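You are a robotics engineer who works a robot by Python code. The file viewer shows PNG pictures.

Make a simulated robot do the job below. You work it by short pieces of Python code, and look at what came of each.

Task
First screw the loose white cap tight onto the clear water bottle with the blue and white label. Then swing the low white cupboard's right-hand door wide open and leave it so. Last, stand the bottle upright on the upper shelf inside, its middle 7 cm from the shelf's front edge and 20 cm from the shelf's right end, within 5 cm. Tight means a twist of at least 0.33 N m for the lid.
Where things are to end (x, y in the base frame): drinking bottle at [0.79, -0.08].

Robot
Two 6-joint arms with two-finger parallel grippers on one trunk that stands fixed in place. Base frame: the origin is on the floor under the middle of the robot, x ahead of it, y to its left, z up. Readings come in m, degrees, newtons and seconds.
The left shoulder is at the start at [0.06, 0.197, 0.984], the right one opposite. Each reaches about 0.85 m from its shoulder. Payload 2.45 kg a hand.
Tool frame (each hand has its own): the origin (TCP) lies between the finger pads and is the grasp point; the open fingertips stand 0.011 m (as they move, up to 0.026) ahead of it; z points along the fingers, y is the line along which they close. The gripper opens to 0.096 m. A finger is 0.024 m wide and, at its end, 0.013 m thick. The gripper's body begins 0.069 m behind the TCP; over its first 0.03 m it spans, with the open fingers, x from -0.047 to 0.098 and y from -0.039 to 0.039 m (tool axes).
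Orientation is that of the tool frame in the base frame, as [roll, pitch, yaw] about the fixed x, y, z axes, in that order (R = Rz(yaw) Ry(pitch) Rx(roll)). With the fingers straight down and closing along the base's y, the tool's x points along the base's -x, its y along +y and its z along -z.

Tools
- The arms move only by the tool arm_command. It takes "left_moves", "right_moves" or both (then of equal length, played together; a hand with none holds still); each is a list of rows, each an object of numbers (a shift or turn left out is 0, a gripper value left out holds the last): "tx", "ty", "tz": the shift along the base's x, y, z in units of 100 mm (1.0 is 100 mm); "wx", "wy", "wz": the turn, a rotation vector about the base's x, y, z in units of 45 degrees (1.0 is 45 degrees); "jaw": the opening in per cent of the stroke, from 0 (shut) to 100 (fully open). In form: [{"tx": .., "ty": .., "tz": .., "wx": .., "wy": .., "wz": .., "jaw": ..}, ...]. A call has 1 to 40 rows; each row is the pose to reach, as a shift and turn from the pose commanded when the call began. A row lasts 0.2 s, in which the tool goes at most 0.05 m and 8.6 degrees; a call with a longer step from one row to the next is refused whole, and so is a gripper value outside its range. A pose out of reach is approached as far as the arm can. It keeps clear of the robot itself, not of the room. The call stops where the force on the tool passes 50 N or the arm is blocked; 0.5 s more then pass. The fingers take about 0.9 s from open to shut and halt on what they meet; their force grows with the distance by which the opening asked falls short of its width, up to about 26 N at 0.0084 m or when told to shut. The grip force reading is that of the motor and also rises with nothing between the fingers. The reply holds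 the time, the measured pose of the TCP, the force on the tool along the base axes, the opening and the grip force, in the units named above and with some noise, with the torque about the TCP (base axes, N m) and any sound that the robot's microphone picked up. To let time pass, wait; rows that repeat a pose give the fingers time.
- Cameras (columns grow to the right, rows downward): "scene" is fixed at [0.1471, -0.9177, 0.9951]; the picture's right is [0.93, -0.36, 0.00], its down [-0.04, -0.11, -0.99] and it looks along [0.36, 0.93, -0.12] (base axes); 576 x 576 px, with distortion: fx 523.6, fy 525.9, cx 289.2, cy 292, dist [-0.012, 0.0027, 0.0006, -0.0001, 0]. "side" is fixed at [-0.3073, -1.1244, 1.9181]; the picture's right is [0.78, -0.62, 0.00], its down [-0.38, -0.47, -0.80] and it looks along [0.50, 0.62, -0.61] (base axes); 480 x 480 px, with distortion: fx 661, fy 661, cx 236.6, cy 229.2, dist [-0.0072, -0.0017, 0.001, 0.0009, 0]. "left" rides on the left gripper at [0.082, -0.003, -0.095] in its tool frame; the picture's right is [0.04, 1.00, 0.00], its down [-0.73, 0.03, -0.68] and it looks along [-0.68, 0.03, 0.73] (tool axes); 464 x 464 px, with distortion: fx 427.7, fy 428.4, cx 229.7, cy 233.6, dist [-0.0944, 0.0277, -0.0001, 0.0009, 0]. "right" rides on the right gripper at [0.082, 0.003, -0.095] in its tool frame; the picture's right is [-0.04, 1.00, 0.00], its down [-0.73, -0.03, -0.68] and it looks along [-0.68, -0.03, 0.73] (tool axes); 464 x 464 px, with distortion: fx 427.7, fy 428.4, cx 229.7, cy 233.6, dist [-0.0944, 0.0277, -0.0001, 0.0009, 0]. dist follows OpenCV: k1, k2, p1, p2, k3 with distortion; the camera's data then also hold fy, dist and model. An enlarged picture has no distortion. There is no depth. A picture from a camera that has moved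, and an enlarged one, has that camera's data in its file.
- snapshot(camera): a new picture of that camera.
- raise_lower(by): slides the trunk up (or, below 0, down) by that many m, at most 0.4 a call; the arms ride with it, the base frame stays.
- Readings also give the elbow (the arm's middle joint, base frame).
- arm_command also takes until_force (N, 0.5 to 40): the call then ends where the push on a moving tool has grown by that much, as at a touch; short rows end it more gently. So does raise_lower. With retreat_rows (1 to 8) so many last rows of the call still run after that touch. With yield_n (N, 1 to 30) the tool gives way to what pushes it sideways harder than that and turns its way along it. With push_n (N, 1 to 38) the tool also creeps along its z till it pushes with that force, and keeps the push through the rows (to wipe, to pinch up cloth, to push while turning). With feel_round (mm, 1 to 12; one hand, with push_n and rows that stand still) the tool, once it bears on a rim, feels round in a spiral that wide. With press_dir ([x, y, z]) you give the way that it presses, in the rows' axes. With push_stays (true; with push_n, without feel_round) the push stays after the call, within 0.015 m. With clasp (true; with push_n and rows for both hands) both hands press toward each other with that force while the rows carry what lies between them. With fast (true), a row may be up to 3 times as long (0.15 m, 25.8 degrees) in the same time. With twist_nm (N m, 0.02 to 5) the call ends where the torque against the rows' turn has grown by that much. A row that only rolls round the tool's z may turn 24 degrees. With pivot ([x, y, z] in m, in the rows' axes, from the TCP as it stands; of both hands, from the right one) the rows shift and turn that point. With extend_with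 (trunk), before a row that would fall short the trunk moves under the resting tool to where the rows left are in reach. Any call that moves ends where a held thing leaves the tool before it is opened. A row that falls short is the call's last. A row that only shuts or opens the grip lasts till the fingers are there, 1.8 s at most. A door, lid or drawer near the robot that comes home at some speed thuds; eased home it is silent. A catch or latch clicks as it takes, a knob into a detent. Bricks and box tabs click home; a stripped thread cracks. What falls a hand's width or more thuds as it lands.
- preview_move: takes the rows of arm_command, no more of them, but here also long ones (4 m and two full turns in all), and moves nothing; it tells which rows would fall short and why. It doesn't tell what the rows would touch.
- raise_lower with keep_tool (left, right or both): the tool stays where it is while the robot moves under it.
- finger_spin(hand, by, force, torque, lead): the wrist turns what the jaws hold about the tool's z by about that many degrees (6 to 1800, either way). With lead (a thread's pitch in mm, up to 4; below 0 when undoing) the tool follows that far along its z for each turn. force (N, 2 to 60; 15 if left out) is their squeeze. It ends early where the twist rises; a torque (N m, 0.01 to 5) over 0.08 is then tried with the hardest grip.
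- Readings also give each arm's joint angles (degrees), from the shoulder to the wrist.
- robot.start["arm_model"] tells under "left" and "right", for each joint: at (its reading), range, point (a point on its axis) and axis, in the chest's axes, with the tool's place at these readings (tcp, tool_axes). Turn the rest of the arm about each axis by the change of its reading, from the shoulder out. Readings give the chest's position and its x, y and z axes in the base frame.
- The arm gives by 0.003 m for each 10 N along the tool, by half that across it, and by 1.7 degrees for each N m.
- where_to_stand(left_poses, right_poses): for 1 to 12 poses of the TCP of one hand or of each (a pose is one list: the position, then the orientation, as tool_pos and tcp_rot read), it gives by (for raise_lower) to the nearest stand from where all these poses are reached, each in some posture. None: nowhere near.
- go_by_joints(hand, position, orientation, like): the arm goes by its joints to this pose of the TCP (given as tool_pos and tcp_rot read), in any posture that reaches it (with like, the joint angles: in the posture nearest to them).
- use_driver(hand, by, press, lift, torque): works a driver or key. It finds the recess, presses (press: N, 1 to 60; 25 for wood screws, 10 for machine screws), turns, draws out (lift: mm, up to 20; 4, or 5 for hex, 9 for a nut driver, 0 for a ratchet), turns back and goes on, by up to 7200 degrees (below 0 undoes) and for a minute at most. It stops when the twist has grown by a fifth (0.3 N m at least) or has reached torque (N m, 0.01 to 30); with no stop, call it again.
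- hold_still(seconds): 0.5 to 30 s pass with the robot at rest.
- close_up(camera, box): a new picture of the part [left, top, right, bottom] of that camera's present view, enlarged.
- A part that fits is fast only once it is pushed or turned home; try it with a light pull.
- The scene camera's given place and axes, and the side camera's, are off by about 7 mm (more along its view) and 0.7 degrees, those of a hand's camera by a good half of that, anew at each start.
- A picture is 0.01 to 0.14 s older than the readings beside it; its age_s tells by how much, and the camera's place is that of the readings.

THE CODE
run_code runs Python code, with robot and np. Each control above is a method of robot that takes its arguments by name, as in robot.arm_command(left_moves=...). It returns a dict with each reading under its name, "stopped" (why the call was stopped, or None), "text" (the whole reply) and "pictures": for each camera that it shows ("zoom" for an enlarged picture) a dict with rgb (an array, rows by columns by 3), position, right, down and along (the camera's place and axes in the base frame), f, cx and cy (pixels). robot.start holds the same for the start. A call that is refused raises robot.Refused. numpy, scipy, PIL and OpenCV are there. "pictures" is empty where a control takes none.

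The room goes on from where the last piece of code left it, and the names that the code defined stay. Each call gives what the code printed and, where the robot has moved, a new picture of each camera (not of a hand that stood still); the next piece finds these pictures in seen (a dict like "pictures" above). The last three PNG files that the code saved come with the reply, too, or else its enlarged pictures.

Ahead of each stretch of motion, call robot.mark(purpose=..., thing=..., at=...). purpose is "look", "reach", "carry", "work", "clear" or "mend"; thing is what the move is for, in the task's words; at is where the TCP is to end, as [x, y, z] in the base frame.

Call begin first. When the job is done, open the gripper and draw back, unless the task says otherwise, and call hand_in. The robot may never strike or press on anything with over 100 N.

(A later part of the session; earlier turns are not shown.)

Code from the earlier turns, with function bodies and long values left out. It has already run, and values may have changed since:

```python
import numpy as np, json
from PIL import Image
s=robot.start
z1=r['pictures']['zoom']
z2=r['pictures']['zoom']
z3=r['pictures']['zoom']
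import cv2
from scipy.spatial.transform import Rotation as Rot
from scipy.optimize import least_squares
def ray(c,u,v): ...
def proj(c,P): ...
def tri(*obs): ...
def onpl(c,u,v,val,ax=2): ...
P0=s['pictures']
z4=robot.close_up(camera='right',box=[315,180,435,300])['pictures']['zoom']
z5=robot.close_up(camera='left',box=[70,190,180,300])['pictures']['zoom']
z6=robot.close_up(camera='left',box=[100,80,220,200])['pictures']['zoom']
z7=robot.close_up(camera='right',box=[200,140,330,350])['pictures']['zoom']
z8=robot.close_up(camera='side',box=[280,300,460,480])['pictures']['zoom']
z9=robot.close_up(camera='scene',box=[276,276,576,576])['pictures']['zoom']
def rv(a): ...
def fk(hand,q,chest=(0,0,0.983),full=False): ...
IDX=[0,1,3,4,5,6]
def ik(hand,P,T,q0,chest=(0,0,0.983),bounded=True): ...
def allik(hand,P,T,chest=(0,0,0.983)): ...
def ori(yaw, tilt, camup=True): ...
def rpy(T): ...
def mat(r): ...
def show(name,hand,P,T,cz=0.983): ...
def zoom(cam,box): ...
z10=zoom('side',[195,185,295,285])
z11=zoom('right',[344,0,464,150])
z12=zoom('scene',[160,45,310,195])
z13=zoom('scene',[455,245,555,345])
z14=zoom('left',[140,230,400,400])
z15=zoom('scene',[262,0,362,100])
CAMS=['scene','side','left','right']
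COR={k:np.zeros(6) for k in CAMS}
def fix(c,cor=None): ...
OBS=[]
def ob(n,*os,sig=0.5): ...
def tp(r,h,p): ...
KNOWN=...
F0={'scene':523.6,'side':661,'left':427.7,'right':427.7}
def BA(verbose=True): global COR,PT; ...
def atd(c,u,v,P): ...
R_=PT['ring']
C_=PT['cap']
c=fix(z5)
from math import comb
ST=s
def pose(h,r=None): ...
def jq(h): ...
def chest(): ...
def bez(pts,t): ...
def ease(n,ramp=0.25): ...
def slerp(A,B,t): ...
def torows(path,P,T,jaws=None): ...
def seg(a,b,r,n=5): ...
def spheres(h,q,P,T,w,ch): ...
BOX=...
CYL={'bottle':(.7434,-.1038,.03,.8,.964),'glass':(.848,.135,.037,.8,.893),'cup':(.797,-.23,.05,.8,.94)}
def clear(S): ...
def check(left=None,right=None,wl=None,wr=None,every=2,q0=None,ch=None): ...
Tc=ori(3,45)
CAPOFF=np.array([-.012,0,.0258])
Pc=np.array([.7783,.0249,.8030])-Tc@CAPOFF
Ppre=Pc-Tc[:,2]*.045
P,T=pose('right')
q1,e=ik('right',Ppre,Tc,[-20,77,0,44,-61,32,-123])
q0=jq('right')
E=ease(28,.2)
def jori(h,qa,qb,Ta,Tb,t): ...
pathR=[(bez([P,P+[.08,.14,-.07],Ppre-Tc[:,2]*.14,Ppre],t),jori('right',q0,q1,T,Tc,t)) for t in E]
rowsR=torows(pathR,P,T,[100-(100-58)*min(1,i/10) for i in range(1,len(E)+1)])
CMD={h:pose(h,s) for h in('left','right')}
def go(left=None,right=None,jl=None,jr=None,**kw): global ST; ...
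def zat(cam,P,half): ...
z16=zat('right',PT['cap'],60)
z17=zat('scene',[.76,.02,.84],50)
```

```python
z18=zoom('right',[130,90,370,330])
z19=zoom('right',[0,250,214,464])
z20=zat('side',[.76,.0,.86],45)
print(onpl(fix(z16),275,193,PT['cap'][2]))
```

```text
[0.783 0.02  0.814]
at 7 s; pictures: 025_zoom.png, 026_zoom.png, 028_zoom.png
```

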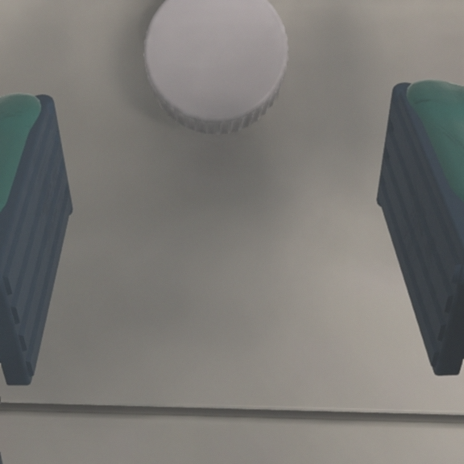

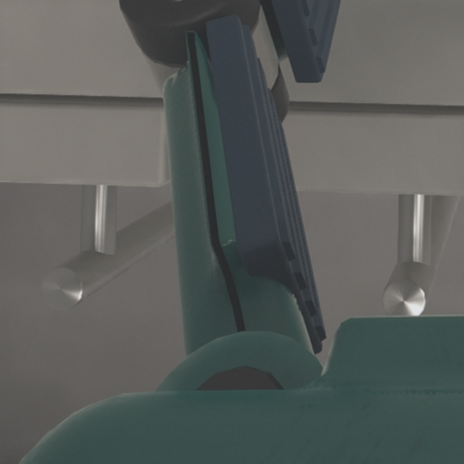

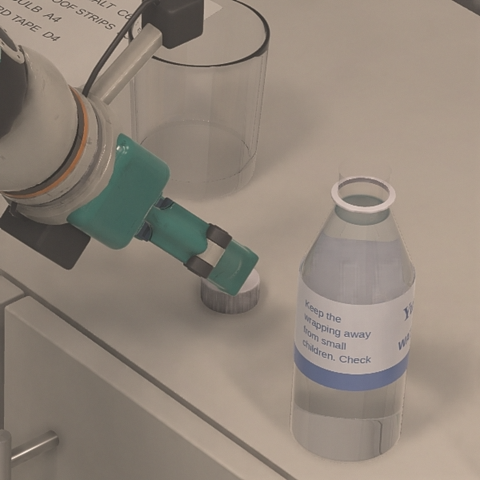

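```python
MOUNT={}
for h in('left','right'):
    P,T=pose(h,s);c=P0[h];MOUNT[h]=(T.T@(c['position']-P),T.T@np.c_[c['right'],c['down'],c['along']])
def toolof(c):
    p,A=MOUNT[c['name']];T=np.c_[c['right'],c['down'],c['along']]@A.T;return c['position']-T@p,T
print(MOUNT)
P,T=toolof(z18);print(P,rpy(T),pose('right')[0])
ob('cap',(z16,275,193),sig=1.5);ob('Rht',(z19,404,301),sig=1.2);ob('Lht',(z19,62,288),sig=1.2)
ext=.0235
for x,y,u,v in((.011,-.0281,54,96),(-.011,-.0281,73,212),(.011,.0281,392,84),(-.011,.0281,377,204)):
    Q=P+T@[x,y,ext];KNOWN.append((Q,z18,u,v,3));print(proj(fix(z18),Q),u,v)
KNOWN.append((P+T@[-.011,-.0281,ext],z17,195,280,.7))
BA()
for y,u,v in((-.0281,54,96),(-.0281,73,212),(.0281,392,84),(.0281,377,204)):
    o,d=ray(fix(z18),u,v);o=T.T@(o-P);d=T.T@d;print((o+d*(y-o[1])/d[1])*1000)
print([onpl(fix(z16),u,v,PT['cap'][2])*1000 for u,v in((131,200),(419,190),(270,52),(280,334),(275,193))])
```

```text
{'left': (array([ 0.084, -0.006, -0.094]), array([[ 0.042, -0.734, -0.678],
       [ 0.999,  0.03 ,  0.03 ],
       [-0.002, -0.678,  0.735]])), 'right': (array([ 0.083,  0.002, -0.094]), array([[-0.042, -0.733, -0.679],
       [ 0.999, -0.03 , -0.03 ],
       [ 0.002, -0.68 ,  0.734]]))}
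[0.737 0.018 0.865] [179.817 -44.984   2.952] [0.736 0.021 0.864]
[ 50.336 106.055] 54 96
[ 69.164 208.579] 73 212
[384.148  94.498] 392 84
[370.055 199.375] 377 204
scene [-0.882  1.933 -6.921] [ 0.377 -0.226  0.532]
side [-2.002  0.983  6.394] [-0.093 -0.126  0.053]
left [-0.205  2.109  1.989] [-0.19   0.019  0.152]
right [-3.372  3.013 -0.894] [-0.263 -0.237 -0.06 ]
Lhb [643.7 142.9 588.7] [1.  1.1 2.6] [('sc', [-0.2, 0.1]), ('le', [0.1, 0.3]), ('si', [-0.1, 0.2])]
Lht [643.8 142.9 755.2] [0.9 1.  1.4] [('sc', [0.2, -0.0]), ('le', [0.0, 0.0]), ('si', [-0.0, -0.0]), ('ri', [0.1, 0.3])]
Rhb [643.7  50.1 588.8] [0.9 0.9 2.4] [('sc', [0.1, -0.0]), ('le', [-0.2, 0.5]), ('si', [-0.0, -0.1]), ('ri', [-0.1, -0.9])]
Rht [643.7  50.  755.2] [0.8 0.8 1.4] [('sc', [-0.1, -0.2]), ('le', [0.1, -0.1]), ('si', [0.2, 0.1]), ('ri', [0.1, -0.3])]
Rpb [681.   50.2 607.6] [1.2 1.  2.2] [('sc', [-0.2, 0.2]), ('le', [-0.0, 0.3]), ('si', [-0.2, 0.1]), ('ri', [-0.1, 0.1])]
Rpt [681.   50.2 735.5] [1.2 1.  1.8] [('sc', [-0.1, 0.0]), ('le', [-0.0, -0.1]), ('si', [-0.1, -0.1]), ('ri', [0.0, 0.0])]
cap [781.   21.6 815.2] [0.9 0.7 1.6] [('si', [0.2, -0.1]), ('sc', [0.2, -0.1]), ('le', [-0.1, -0.1]), ('si', [0.0, 0.0]), ('ri', [-0.7, 0.3])]
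cup [ 798.8 -232.5  898.2] [2.9 1.7 2.5] [('sc', [-0.6, 0.5]), ('si', [-0.2, 0.5]), ('ri', [-0.3, 1.5])]
doorRB [ 681.1 -299.9   86.3] [1.8 1.3 7.3] [('si', [-0.1, 0.3]), ('ri', [0.9, 0.5])]
doorRT [ 681.1 -299.8  798.8] [1.7 1.2 1.6] [('si', [0.0, 0.1]), ('ri', [-0.1, -0.0])]
gapB [682.4  96.   86.3] [1.2 1.1 7.3] [('ri', [0.5, -0.9]), ('le', [0.6, -1.5]), ('si', [-0.0, -1.6])]
gapT [682.4  96.1 798.8] [1.1 1.  1.6] [('sc', [0.2, -0.0]), ('le', [-0.0, -0.0]), ('si', [0.1, -0.0])]
glass [850.6 131.8 892.7] [3.9 2.2 2.9] [('sc', [-0.1, 0.1]), ('le', [-0.0, 0.1])]
pen1 [ 810.6 -275.2  937.2] [1.9 1.1 1.7] [('sc', [-0.0, 0.2]), ('si', [-0.2, -0.1]), ('ri', [-0.1, 0.1])]
pen2 [ 808.  -277.8  924.1] [1.8 1.1 1.7] [('sc', [-0.0, 0.0]), ('si', [0.0, 0.0]), ('ri', [-0.0, 0.0])]
ring [ 745.4 -106.3  950.4] [1.5 1.2 1.5] [('si', [-0.2, 0.2]), ('sc', [0.0, 0.0]), ('ri', [-0.0, 0.1])]
table [ 402.5 -501.9  899. ] [3.7 4.8 3.2] [('si', [-0.1, 0.0]), ('sc', [0.1, -0.0])]
topRB [1097.3 -302.6  801.7] [6.  2.5 3.9] [('si', [0.5, -0.0]), ('ri', [0.3, -0.4])]
topRF [ 700.6 -301.5  801.7] [2.9 1.3 3.9] [('si', [0.0, -0.6]), ('ri', [-0.1, -0.1])]
[[0.2, -0.2], [-1.0, -0.2], [-0.4, 0.2], [0.9, 1.3], [0.7, -5.0], [0.4, 1.2], [0.4, -5.9], [1.0, -0.2]]
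[ 11.966 -28.1    22.655]
[-11.273 -28.1    20.973]
[11.03  28.1   24.204]
[-13.192  28.1    22.971]
[array([780.218,  37.104, 815.216]), array([781.694,   5.63 , 815.216]), array([796.798,  22.205, 815.216]), array([765.654,  20.454, 815.216]), array([781.179,  21.327, 815.216])]
at 7 s; pictures: none, as the robot has not moved
```

```python
import time
t0=time.time()
for i in range(6):
    r=robot.snapshot(camera='right');c=r['pictures']['right'];print(c['position']*1000,c['along']*1000,r.get('right_tool_pos'),r.get('clock'))
print(time.time()-t0,r['text'])
for z in(z16,z18,z19): print(z['position']*1000,z['along']*1000)
print(CMD['right'][0]*1000, (CMD['right'][0]+CMD['right'][1]@[.082,.003,-.095])*1000, fk('right',jq('right'),chest())[0]*1000)
```

```text
[728.7  16.3 990. ] [  36.9   29.3 -998.9] None None
[728.7  16.3 990. ] [  36.9   29.3 -998.9] None None
[728.7  16.3 990. ] [  36.9   29.3 -998.9] None None
[728.7  16.3 990. ] [  36.9   29.3 -998.9] None None
[728.7  16.3 990. ] [  36.9   29.3 -998.9] None None
[728.7  16.3 990. ] [  36.9   29.3 -998.9] None None
2.0205016136169434 taken
[728.7  16.3 990. ] [  36.9   29.3 -998.9]
[728.7  16.3 990. ] [  36.9   29.3 -998.9]
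[728.7  16.3 990. ] [  36.9   29.3 -998.9]
[736.779  22.724 861.548] [727.756  19.247 986.706] [734.209  22.374 865.382]
at 7 s; pictures: none, as the robot has not moved
```

```python
P,T=toolof(z18)
d=np.array([.7811,.0214,.8035])-(P+T@CAPOFF);print(d*1000)
Pc0,Tc0=CMD['right']
path=[(Pc0+d*t,Tc0) for t in ease(6,.4)]
r=go(right=path+[path[-1]]*2,jr=[58,58,56,54,50,48,48,0])
z21=zat('right',[.781,.021,.815],90)
z22=zat('scene',[.77,.02,.83],48)
```

```text
[ 34.737   2.503 -35.028]
clock: 9.2
left_tool_pos: [0.4334, 0.1751, 1.1009]
left_tcp_rot: [-179.8, 0.0, 179.9]
left_wrist_force: [0.4, -0.4, 0.0]
left_mean force: [0.1, -0.01, -0.1]
left_torque: [0.01, -0.01, 0.0]
left_grip_width: 0.0962
left_finger_force: 0.1
left_joint angles: [-20.2, 13.0, 0.0, 85.5, -18.7, 88.7, 21.8]
left_elbow: [0.1621, 0.2686, 1.2958]
right_tool_pos: [0.771, 0.0253, 0.8271]
right_tcp_rot: [180.0, -44.8, 3.3]
right_wrist_force: [0.4, -0.1, 0.6]
right_mean force: [0.14, -0.01, 0.21]
right_torque: [0.0, -0.05, 0.03]
right_grip_width: 0.0316
right_finger_force: 26.1
right_joint angles: [-19.9, 74.2, 0.0, 49.1, -60.5, 29.8, -124.3]
right_elbow: [0.3734, -0.1093, 1.0779]
right joints allow a turn about the tool's z of: [290.0, -50.0]
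trunk travel left (down, up): [-0.459, 0.131]
chest position: [-0.0001, -0.0003, 0.983]
chest axes: [[1.0, -0.0001, -0.0008], [0.0001, 1.0, 0.0], [0.0008, 0.0, 1.0]]
at 9 s; pictures: scene, right, side, 037_zoom.png, 039_zoom.png
```

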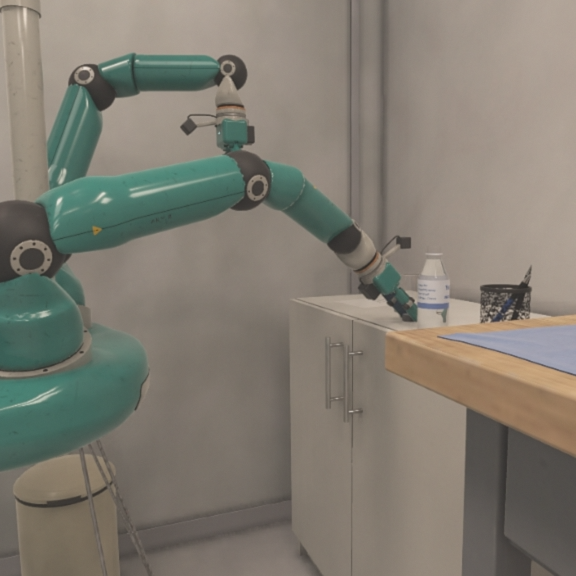

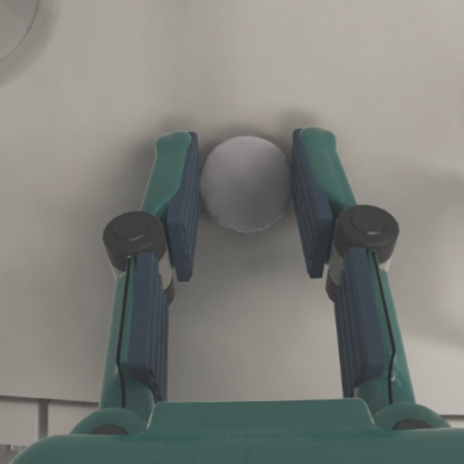

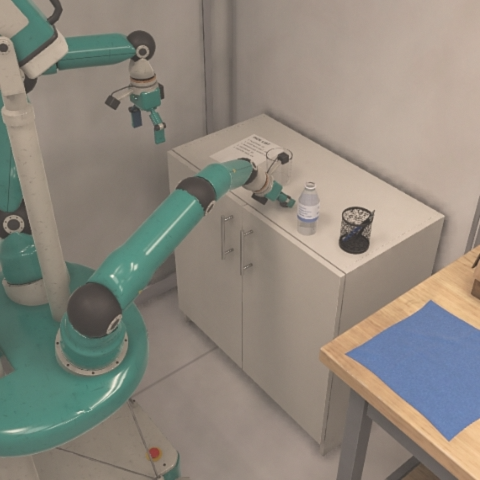

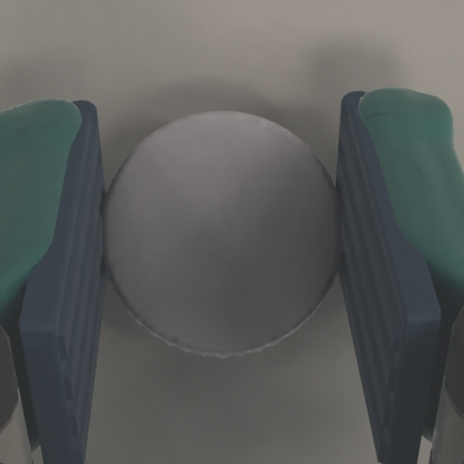

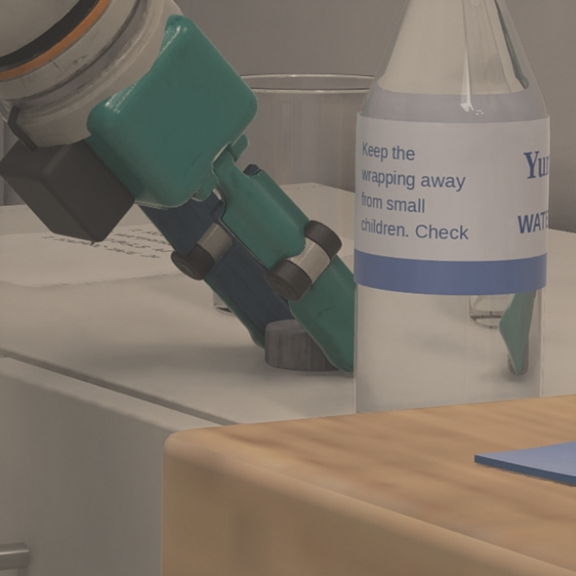

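```python
B0=np.array([.7454,-.1063]);CYL['bottle']=(*B0,.03,.8,.965)
Pr,Tr=CMD['right'];Pl,Tl=CMD['left']
capb=np.array([.7811,.0214,.8015]);CAPT=Tr.T@(capb-Pr);print('cap bottom centre in tool',CAPT)
Tr2=ori(6,45);capb2=np.r_[B0,.965+.012];Pr2=capb2-Tr2@CAPT
N=32
Er=np.r_[ease(16,.3),np.ones(N-16)]
pathR=[(bez([Pr,Pr+[-.005,0,.14],Pr2+[0.01,.10,.035],Pr2],t),slerp(Tr,Tr2,t)) for t in Er]
Tb=ori(-48,90);Pb=np.r_[B0,.8695];Plp=Pb-Tb[:,2]*.045
ql,e=ik('left',Plp,Tb,[-10,77,0,64,132,46,15]);print(ql,e)
El=ease(N,.2)
ql0=jq('left')
pathL=[(bez([Pl,Pl+[.02,.0,-.14],Plp-Tb[:,2]*.22+[0,0,.0],Plp],t),jori('left',ql0,ql,Tl,Tb,u)) for t,u in zip(El,np.r_[ease(N-4,.2),np.ones(4)])]
check(pathL,pathR,wr=.032)
print([np.round(p+t@CAPT,3).tolist() for p,t in pathR[:16]])
print(robot.preview_move(left_moves=torows(pathL,Pl,Tl),right_moves=torows(pathR,Pr,Tr))['text'])
```

```text
cap bottom centre in tool [-0.011  0.004  0.024]
[ -6.676  70.71    0.     76.803 128.644  51.992  12.001] 1.8960605316457055e-10
0  l [0.433 0.176 1.099] q[-19  13  86 -18  88  21]  bottle:0.363 cupboard:0.364 r [0.771 0.025 0.832] q[ -20   75   48  -60   30 -125]  cupboard:0.009 bottle:0.055 arms:0.126
2  l [0.435 0.175 1.085] q[-15  14  86 -12  87  17]  cupboard:0.348 bottle:0.358 r [0.769 0.024 0.87 ] q[ -21   71   49  -56   32 -129]  cupboard:0.047 bottle:0.055 arms:0.123
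4  l [0.441 0.173 1.061] q[-8 17 86 -2 86 10]  cupboard:0.322 handles:0.333 r [0.765 0.019 0.921] q[ -22   66   49  -50   36 -135]  bottle:0.051 glass:0.071 arms:0.123
6  l [0.451 0.168 1.034] q[-1 22 85  9 86  5]  cupboard:0.295 handles:0.300 r [0.759 0.007 0.964] q[ -23   61   50  -46   38 -140]  bottle:0.045 glass:0.100 arms:0.133
8  l [0.463 0.16  1.008] q[ 4 27 84 19 86  2]  handles:0.269 cupboard:0.270 r [ 0.752 -0.012  0.993] q[ -22   56   53  -44   39 -144]  bottle:0.034 glass:0.133 arms:0.154
10  l [0.478 0.15  0.984] q[ 9 33 84 29 86  0]  handles:0.242 cupboard:0.248 r [ 0.745 -0.039  1.009] q[ -20   52   58  -43   38 -146]  bottle:0.025 cup:0.124 arms:0.173
12  l [0.496 0.137 0.962] q[12 39 84 38 86  0]  cupboard:0.210 handles:0.218 r [ 0.739 -0.073  1.01 ] q[ -17   47   64  -42   35 -149]  bottle:0.022 cup:0.097 arms:0.182
14  l [0.516 0.121 0.942] q[14 44 85 49 84  0]  cupboard:0.175 handles:0.194 r [ 0.736 -0.099  1.003] q[ -15   45   68  -41   32 -151]  bottle:0.016 cup:0.075 arms:0.187
16  l [0.537 0.103 0.924] q[15 49 87 59 81  1]  cupboard:0.145 handles:0.159 r [ 0.736 -0.103  1.002] q[ -14   45   68  -41   31 -151]  bottle:0.015 cup:0.071 arms:0.179
18  l [0.561 0.082 0.909] q[15 53 89 71 78  2]  cupboard:0.121 handles:0.128 r [ 0.736 -0.103  1.002] q[ -14   45   68  -41   31 -151]  bottle:0.015 cup:0.071 arms:0.172
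20  l [0.587 0.059 0.896] q[13 56 93 85 73  2]  cupboard:0.102 handles:0.105 r [ 0.736 -0.103  1.002] q[ -14   45   68  -41   31 -151]  bottle:0.015 cup:0.071 arms:0.161
22  l [0.614 0.033 0.885] q[  9  58  96 101  69   2]  cupboard:0.086 handles:0.089 r [ 0.736 -0.103  1.002] q[ -14   45   68  -41   31 -151]  bottle:0.015 cup:0.071 arms:0.146
24  l [0.643 0.004 0.877] q[  3  60  96 116  64   4]  cupboard:0.066 handles:0.077 r [ 0.736 -0.103  1.002] q[ -14   45   68  -41   31 -151]  bottle:0.015 cup:0.071 arms:0.132
26  l [ 0.673 -0.027  0.872] q[ -2  63  92 127  59   6]  cupboard:0.052 bottle:0.066 r [ 0.736 -0.103  1.002] q[ -14   45   68  -41   31 -151]  bottle:0.015 cup:0.071 arms:0.118
28  l [ 0.698 -0.054  0.87 ] q[ -5  68  83 129  55   9]  cupboard:0.035 bottle:0.036 r [ 0.736 -0.103  1.002] q[ -14   45   68  -41   31 -151]  bottle:0.015 cup:0.071 arms:0.103
30  l [ 0.713 -0.071  0.87 ] q[ -6  70  78 129  52  12]  bottle:0.022 cupboard:0.027 r [ 0.736 -0.103  1.002] q[ -14   45   68  -41   31 -151]  bottle:0.015 cup:0.071 arms:0.085
31  l [ 0.715 -0.073  0.87 ] q[ -7  71  77 129  52  12]  bottle:0.020 cupboard:0.026 r [ 0.736 -0.103  1.002] q[ -14   45   68  -41   31 -151]  bottle:0.015 cup:0.071 arms:0.082
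max step [0.026 6.995 8.204]
[[0.781, 0.021, 0.807], [0.78, 0.021, 0.822], [0.779, 0.02, 0.845], [0.777, 0.018, 0.871], [0.774, 0.015, 0.896], [0.772, 0.01, 0.919], [0.768, 0.003, 0.939], [0.765, -0.005, 0.955], [0.762, -0.015, 0.968], [0.758, -0.028, 0.977], [0.755, -0.042, 0.983], [0.752, -0.059, 0.986], [0.749, -0.076, 0.985], [0.747, -0.092, 0.982], [0.746, -0.102, 0.978], [0.745, -0.106, 0.977]]
every row is in reach
at 9 s; pictures: scene, side
```

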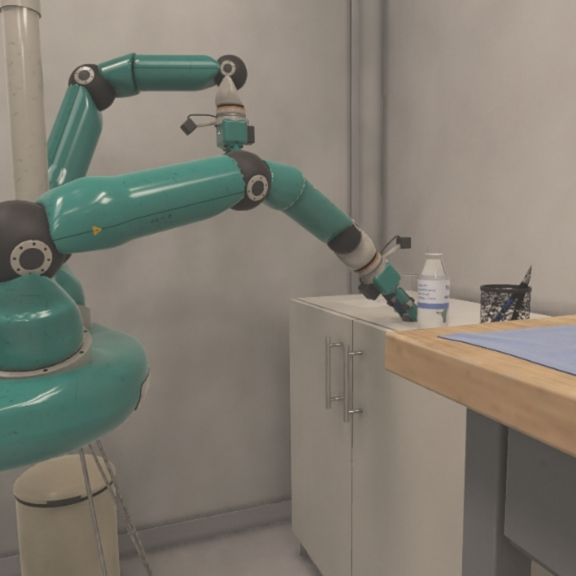

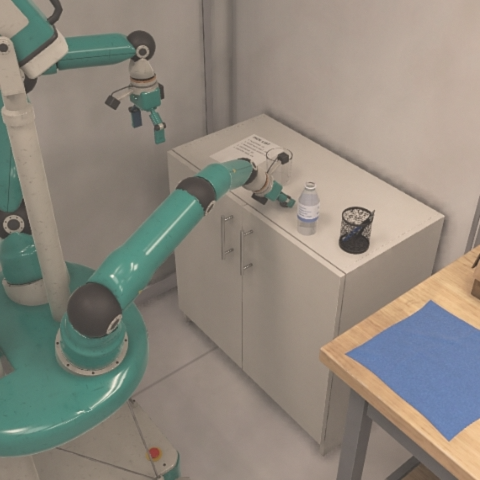

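```python
robot.mark(purpose='carry',thing='white cap to the neck of the water bottle',at=Pr2.tolist())
r2=go(left=pathL,right=pathR,jl=[100]*N,jr=[0]*N)
z23=zat('scene',[.745,-.105,.97],48)
z24=zat('side',[.745,-.105,.97],40)
z25=zat('right',[.745,-.105,.99],100)
```

```text
clock: 16.8
left_tool_pos: [0.7162, -0.0727, 0.8699]
left_tcp_rot: [124.3, -89.6, 7.4]
left_wrist_force: [-0.2, -0.6, 0.4]
left_torque: [0.02, -0.02, -0.01]
left_grip_width: 0.0962
left_finger_force: 0.1
left_joint angles: [-6.9, 70.0, 0.0, 77.2, 128.5, 51.7, 12.5]
left_elbow: [0.385, 0.1885, 1.0728]
right_tool_pos: [0.7351, -0.1026, 1.0022]
right_tcp_rot: [-179.8, -45.0, 5.8]
right_wrist_force: [0.1, 0.2, 0.2]
right_torque: [0.01, -0.01, 0.02]
right_grip_width: 0.0316
right_finger_force: 25.8
right_joint angles: [-14.4, 44.1, 0.0, 68.3, -41.0, 31.4, -151.0]
right_elbow: [0.3099, -0.2114, 1.208]
left joints allow a turn about the tool's z of: [180.0, -160.0]
right joints allow a turn about the tool's z of: [320.0, -20.0]
trunk travel left (down, up): [-0.459, 0.131]
chest position: [-0.0, -0.0003, 0.983]
chest axes: [[1.0, 0.0, -0.0009], [0.0, 1.0, 0.0], [0.0009, 0.0, 1.0]]
at 17 s; pictures: scene, right, left, side, 045_zoom.png, 047_zoom.png, 049_zoom.png
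```

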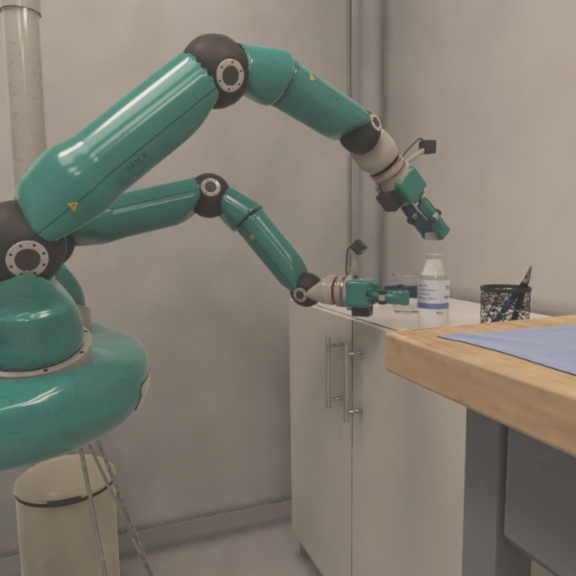

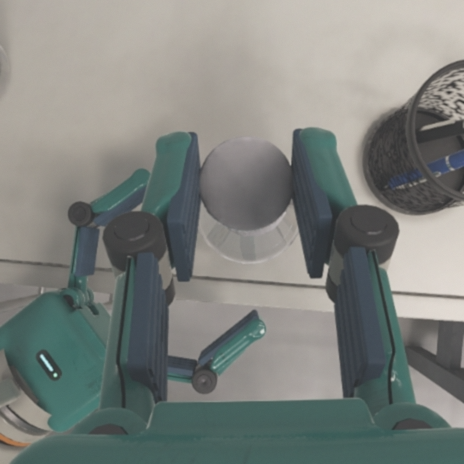

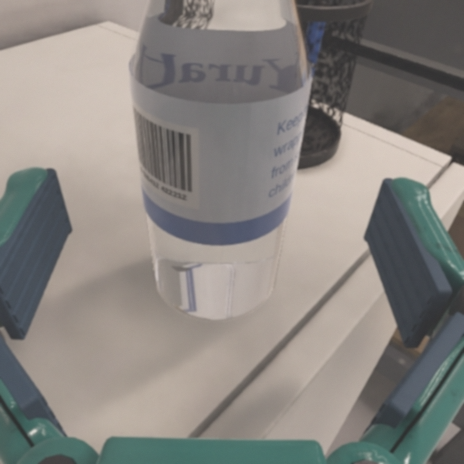

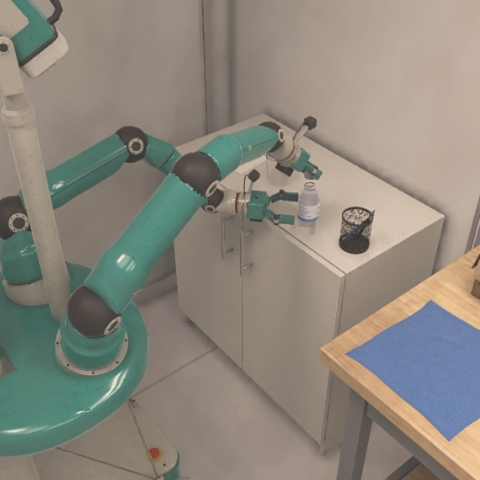

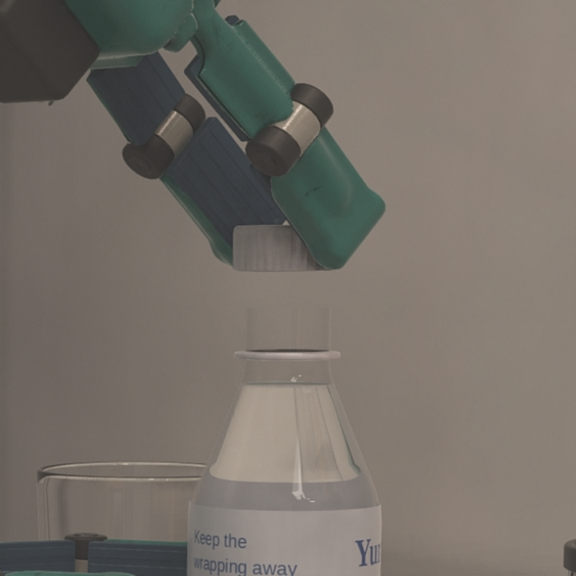

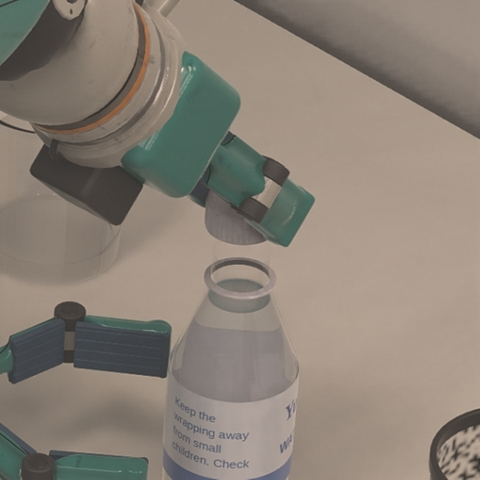

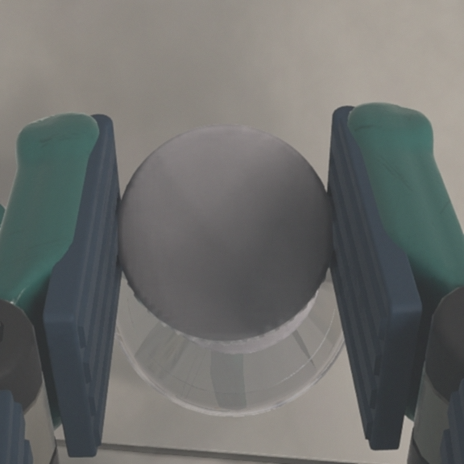

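```python
c=dict(seen['left']);c['name']='left';cl=c;P,T=toolof(c);f=fix(c)
for y,u,v in((-.0481,55,169),(-.0481,72,230),(.0481,384,179),(.0481,365,237)):
    print(proj(f,P+T@[.0115 if v<200 else -.0115,y,.0105]),u,v)
def axisfit(f,pts,r=None):
    R=[ray(f,u,v) for u,v,g in pts]
    def res(x):
        return [(np.cross(d,[0,0,1])/np.linalg.norm(d[:2]))[:2]@(x[:2]-o[:2])*(-g)-(r or x[2]) for (o,d),(u,v,g) in zip(R,pts)]
    return least_squares(res,[*B0,.029]).x
x=axisfit(f,[(130.5,85,-1),(144,200,-1),(156,280,-1),(309.5,92,1),(290,205,1),(274,285,1)],.0293)
print(x,T.T@(np.r_[x[:2],P[2]]-P),P,CMD['left'][0])
print('base front',onpl(f,215,319,.8015),'door top',onpl(f,453,157,.8015))
z26=zoom('left',[100,60,340,330])
```

```text
[ 75.309 158.956] 55 169
[ 89.248 218.598] 72 230
[400.739 169.373] 384 179
[379.819 226.641] 365 237
[ 0.747 -0.102  0.029] [ 0.    -0.006  0.044] [ 0.714 -0.074  0.87 ] [ 0.715 -0.073  0.87 ]
base front [ 0.726 -0.08   0.801] door top [ 0.698 -0.287  0.801]
at 17 s; pictures: 051_zoom.png
```

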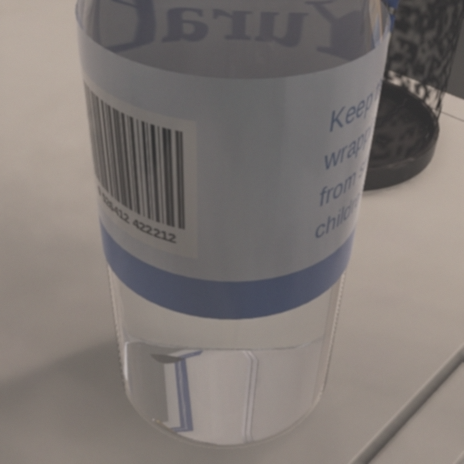

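```python
Pl,Tl=CMD['left'];d=Tl@[0,-.0005,.044]
robot.mark(purpose='reach',thing='water bottle',at=(Pl+d).tolist())
path=[(Pl+d*t,Tl) for t in ease(5,.4)]
r=go(left=path+[path[-1]]*3,jl=[100,98,92,86,78,70,62,55])
z27=zat('scene',[.745,-.105,.97],48)
z28=zat('side',[.745,-.105,.97],40)
z29=zat('right',[.745,-.105,.99],100)
```

```text
clock: 19.5
left_tool_pos: [0.7451, -0.105, 0.8705]
left_tcp_rot: [105.0, -89.7, 27.2]
left_wrist_force: [0.1, 1.1, 0.0]
left_mean force: [0.03, 0.51, 0.16]
left_torque: [-0.01, 0.0, -0.01]
left_grip_width: 0.0553
left_finger_force: 7.1
left_joint angles: [-9.7, 76.3, 0.0, 64.2, 127.4, 46.2, 18.0]
left_elbow: [0.3879, 0.1604, 1.0481]
right_tool_pos: [0.7352, -0.1026, 1.0022]
right_tcp_rot: [-179.8, -45.0, 5.8]
right_wrist_force: [-0.4, -0.8, 0.3]
right_mean force: [-0.01, 0.01, 0.02]
right_torque: [-0.05, -0.01, 0.0]
right_grip_width: 0.0316
right_finger_force: 25.7
right_joint angles: [-14.4, 44.1, 0.0, 68.3, -41.0, 31.4, -151.0]
right_elbow: [0.3099, -0.2114, 1.208]
left joints allow a turn about the tool's z of: [190.0, -150.0]
trunk travel left (down, up): [-0.459, 0.131]
chest position: [0.0001, -0.0002, 0.983]
chest axes: [[1.0, 0.0, -0.001], [0.0, 1.0, -0.0001], [0.001, 0.0001, 1.0]]
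at 20 s; pictures: scene, left, side, 054_zoom.png, 056_zoom.png, 058_zoom.png
```

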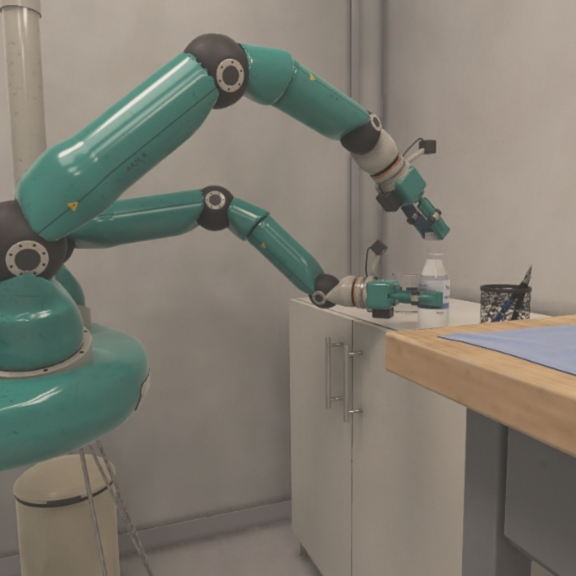

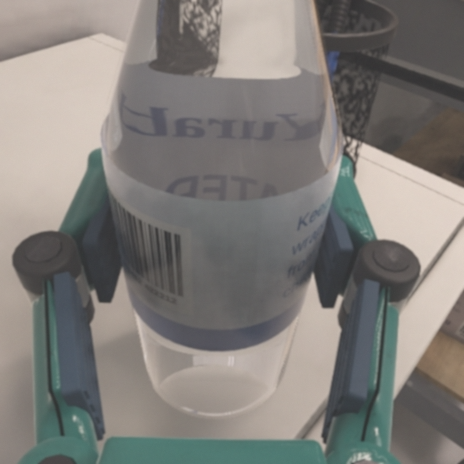

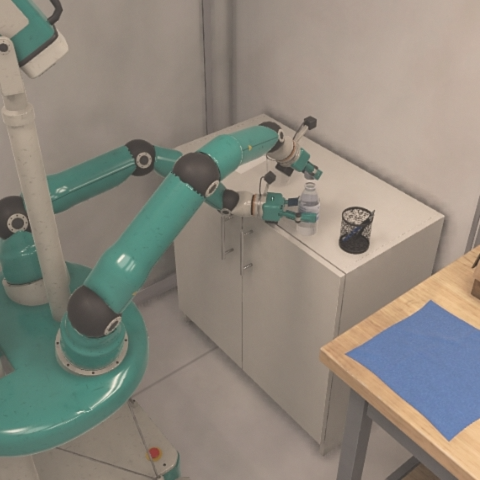

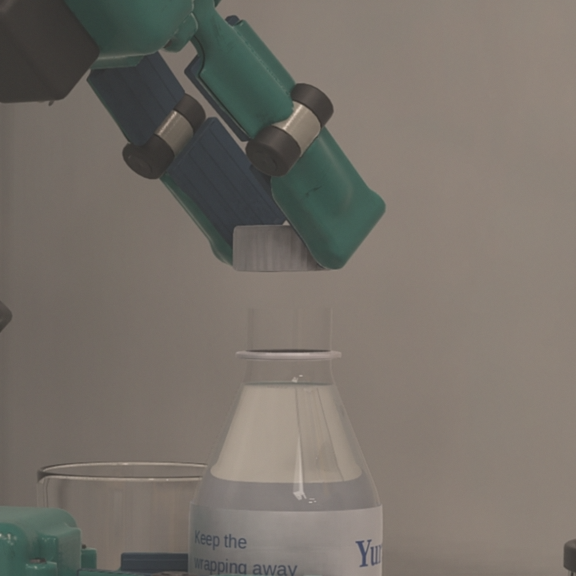

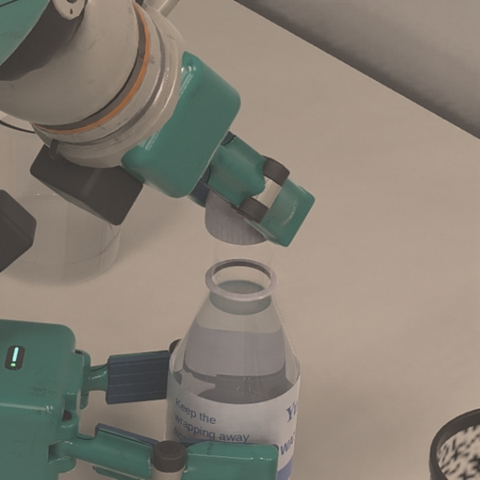

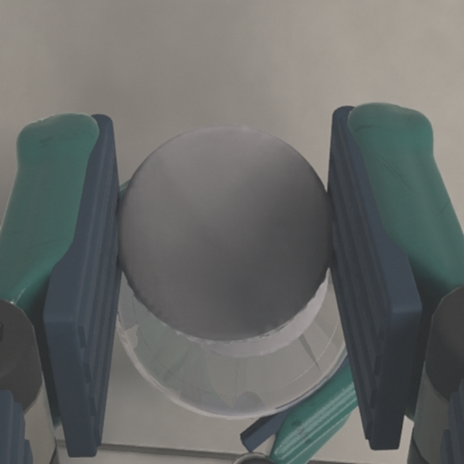

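```python
def circ(f,pts,z,r=None):
    Q=np.array([onpl(f,u,v,z)[:2] for u,v in pts])
    x=least_squares(lambda x:np.linalg.norm(Q-x[:2],axis=1)-(r or x[2]),[*Q.mean(0),.016]).x;return x
f=fix(z29);print(f['position'])
a=circ(f,[(118.5,230),(329.5,230),(224,125),(150,156),(299,156),(224,336)],.9912);print('cap',a*1000)
b=circ(f,[(130,355),(170,398),(237,418),(300,398),(343,350)],.905,.0293);print('body',b*1000)
g=circ(f,[(195,344),(240,357),(285,345),(315,313),(326,285)],.9504,.016);print('ring',g*1000)
def crop(z,box,k=4,name='c.png',stretch=True):
    im=z['rgb'][box[1]:box[3],box[0]:box[2]].astype(float)
    if stretch: lo,hi=np.percentile(im,[1,99.5]);im=np.clip((im-lo)/(hi-lo)*255,0,255)
    Image.fromarray(cv2.resize(im.astype(np.uint8),None,fx=k,fy=k,interpolation=cv2.INTER_CUBIC)).save(name)
crop(z29,[100,110,360,430],3,'a.png');crop(z27,[200,200,400,400],4,'b.png')
```

```text
[ 0.724 -0.105  1.129]
cap [ 745.43  -103.886   14.954]
body [ 745.641 -106.547   16.   ]
ring [ 744.689 -106.959   16.   ]
at 20 s; pictures: a.png, b.png
```

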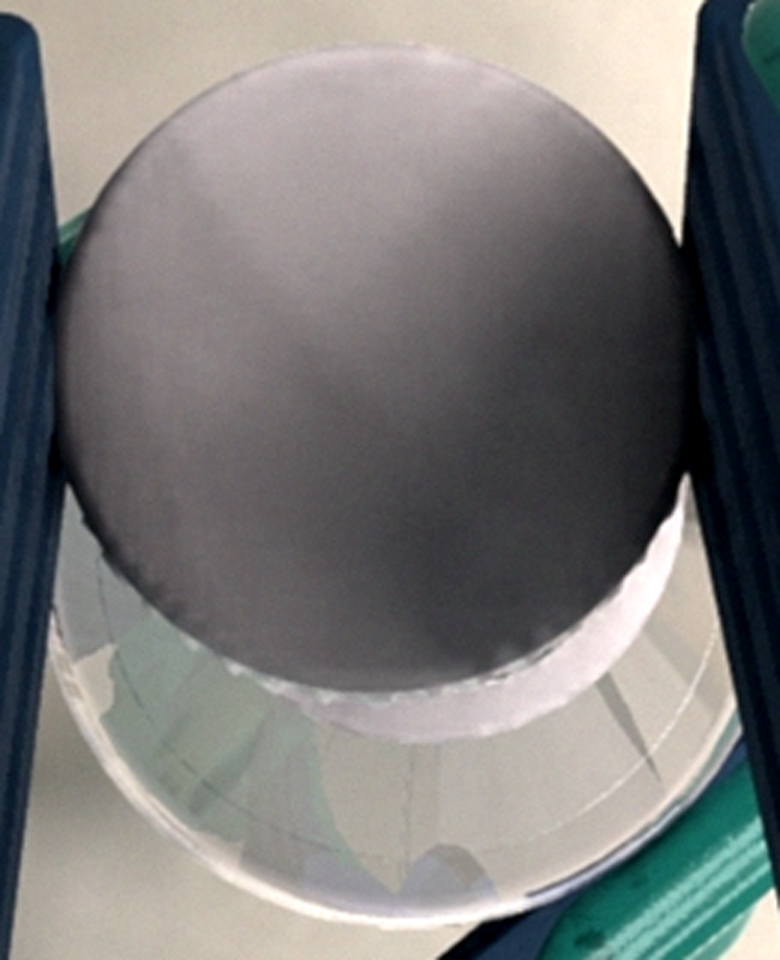

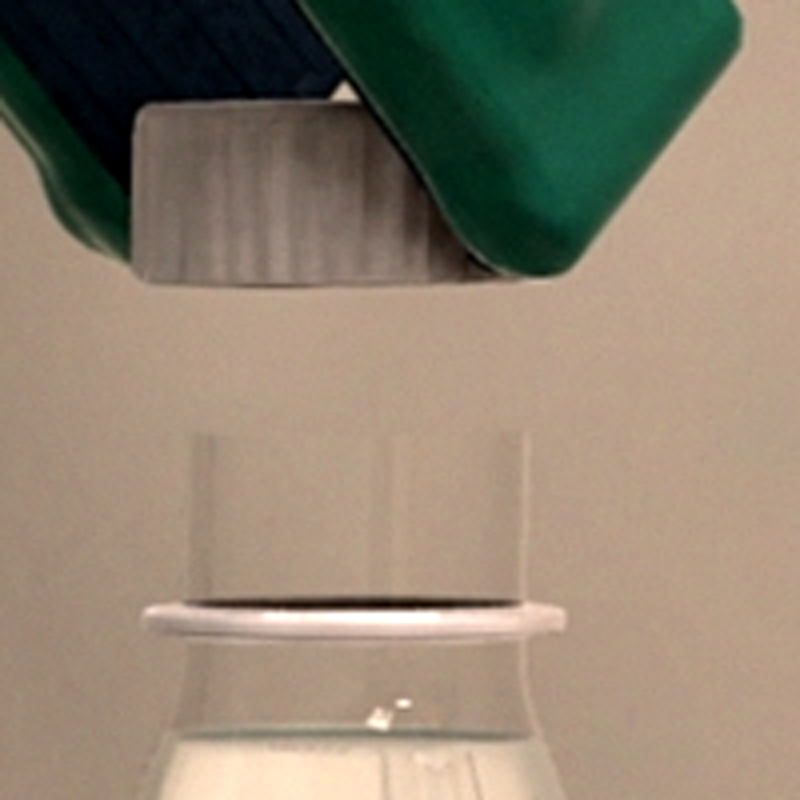

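```python
Pr,Tr=CMD['right'];d=np.array([-.0004,-.0028,-.009])
robot.mark(purpose='carry',thing='white cap onto the neck of the water bottle',at=(Pr+d+[0,0,-.011]).tolist())
pr=[(Pr+d*t,Tr) for t in ease(3,.4)]
r=go(left=[CMD['left']]*3,right=pr,jl=[50,45,45],jr=[0]*3)
z27=zat('scene',[.745,-.105,.97],48)
z28=zat('side',[.745,-.105,.97],40)
z29=zat('right',[.745,-.105,.98],100)
crop(z29,[100,110,360,430],3,'a.png');crop(z27,[200,200,400,400],4,'b.png');crop(z28,[160,160,320,320],4,'c.png')
```

```text
clock: 20.4
left_tool_pos: [0.7448, -0.105, 0.8706]
left_tcp_rot: [116.7, -89.7, 15.0]
left_wrist_force: [0.5, -0.6, 0.6]
left_torque: [0.02, -0.05, -0.01]
left_grip_width: 0.0553
left_finger_force: 25.8
left_joint angles: [-9.6, 76.3, 0.0, 64.0, 126.6, 46.2, 18.6]
left_elbow: [0.3879, 0.1604, 1.0481]
right_tool_pos: [0.7363, -0.1057, 0.9955]
right_tcp_rot: [-179.8, -45.0, 5.8]
right_wrist_force: [-0.7, -0.2, -0.3]
right_torque: [0.0, 0.01, -0.01]
right_grip_width: 0.0316
right_finger_force: 25.6
right_joint angles: [-13.9, 44.1, 0.0, 69.6, -42.0, 30.1, -150.1]
right_elbow: [0.3117, -0.2163, 1.207]
left joints allow a turn about the tool's z of: [190.0, -150.0]
right joints allow a turn about the tool's z of: [320.0, -20.0]
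trunk travel left (down, up): [-0.459, 0.131]
chest position: [0.0001, -0.0004, 0.983]
chest axes: [[1.0, 0.0, -0.0011], [0.0, 1.0, 0.0001], [0.0011, -0.0001, 1.0]]
at 20 s; pictures: scene, right, left, side, a.png, b.png, c.png
```

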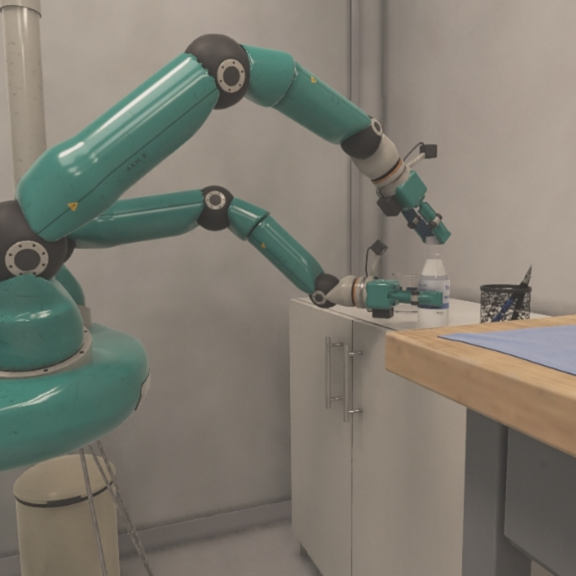

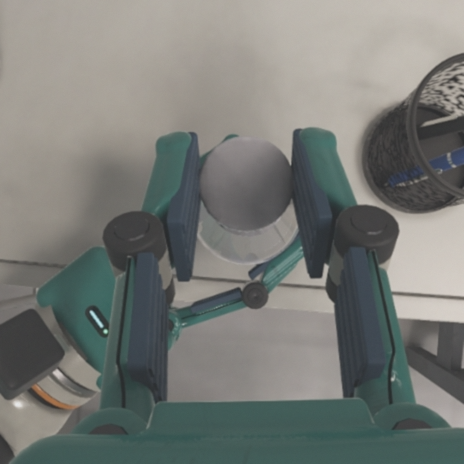

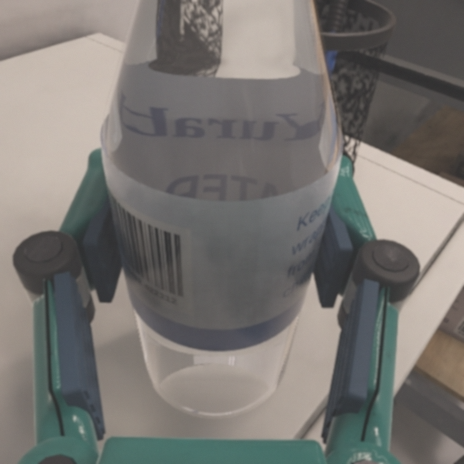

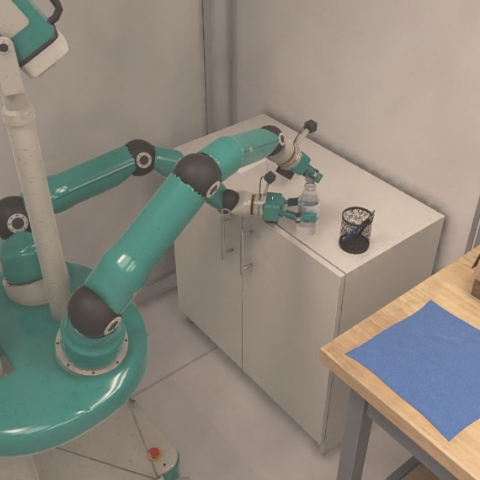

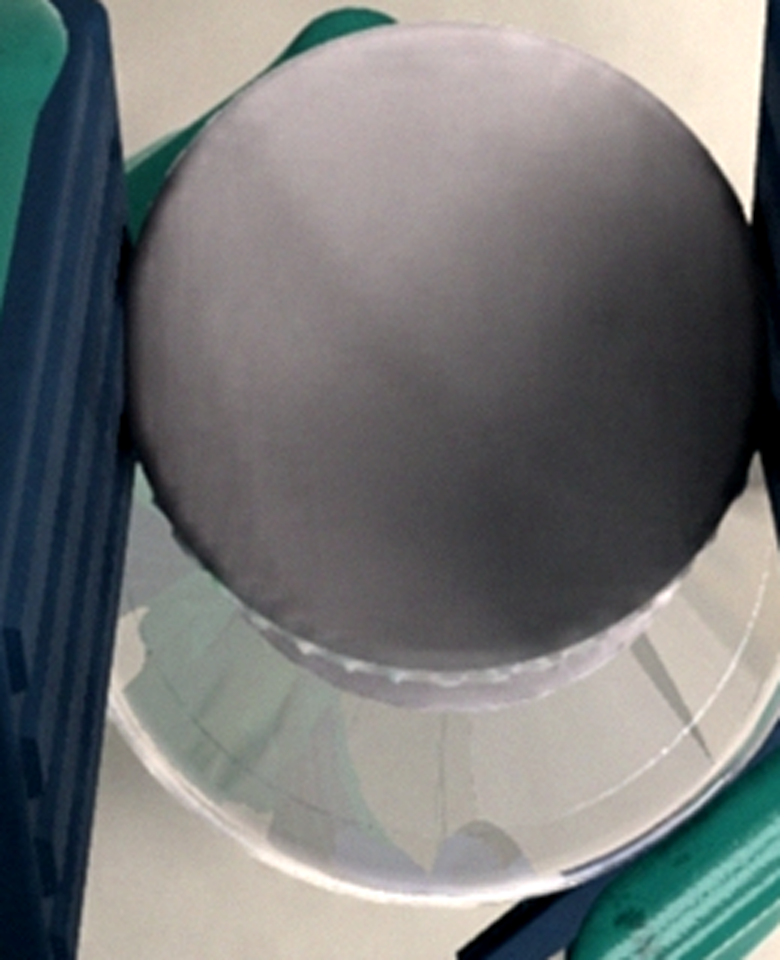

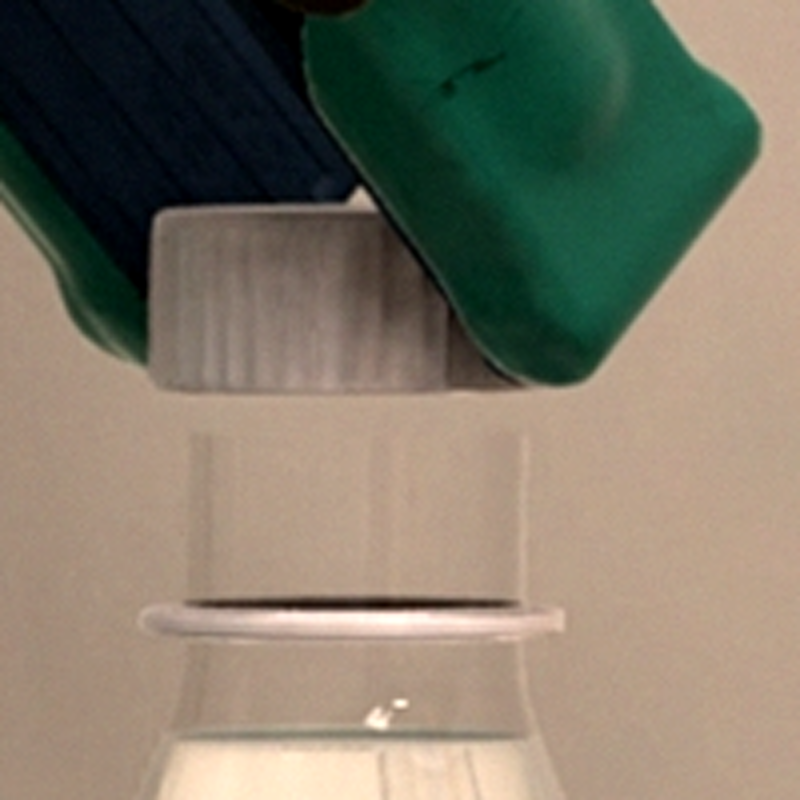

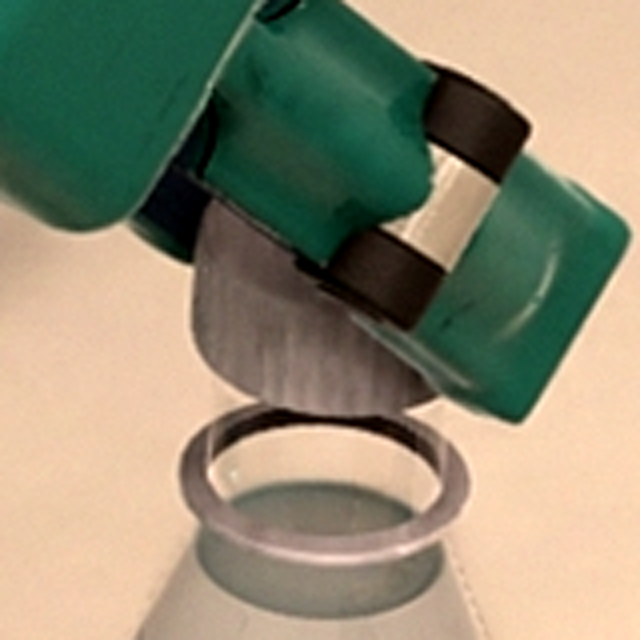

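```python
Pr,Tr=CMD['right']
pr=[(Pr+[0,0,-.0015*i],Tr) for i in range(1,11)]
r=go(right=pr,jr=[0]*10,until_force=3)
z27=zat('scene',[.745,-.105,.97],48)
z28=zat('side',[.745,-.105,.97],40)
z29=zat('right',[.745,-.105,.975],100)
crop(z29,[90,90,380,430],3,'a.png');crop(z27,[200,200,400,400],4,'b.png');crop(z28,[160,160,320,320],4,'c.png')
```

```text
clock: 22.5
left_tool_pos: [0.7447, -0.1049, 0.8706]
left_tcp_rot: [96.8, -89.6, 34.8]
left_wrist_force: [-1.0, -0.7, 0.0]
left_torque: [-0.09, -0.06, -0.03]
left_grip_width: 0.0553
left_finger_force: 25.5
left_joint angles: [-9.6, 76.3, 0.0, 64.0, 126.8, 46.3, 18.5]
left_elbow: [0.3879, 0.1604, 1.0481]
right_tool_pos: [0.7356, -0.1057, 0.9876]
right_tcp_rot: [-179.7, -44.9, 5.5]
right_wrist_force: [1.4, -0.3, 0.6]
right_torque: [0.11, 0.04, 0.01]
right_grip_width: 0.0316
right_finger_force: 25.5
right_joint angles: [-13.6, 44.3, 0.0, 70.8, -43.2, 29.0, -148.7]
right_elbow: [0.3122, -0.2162, 1.2074]
right joints allow a turn about the tool's z of: [320.0, -20.0]
trunk travel left (down, up): [-0.459, 0.131]
chest position: [0.0001, -0.0003, 0.983]
chest axes: [[1.0, 0.0, -0.001], [0.0, 1.0, 0.0], [0.001, 0.0, 1.0]]
stopped in row 8 (right hand): the force on the tool changed by as much as was asked; the commanded pose now lies on the row's line, as far along as the tool got
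at 22 s; pictures: scene, right, left, side, a.png, b.png, c.png
```

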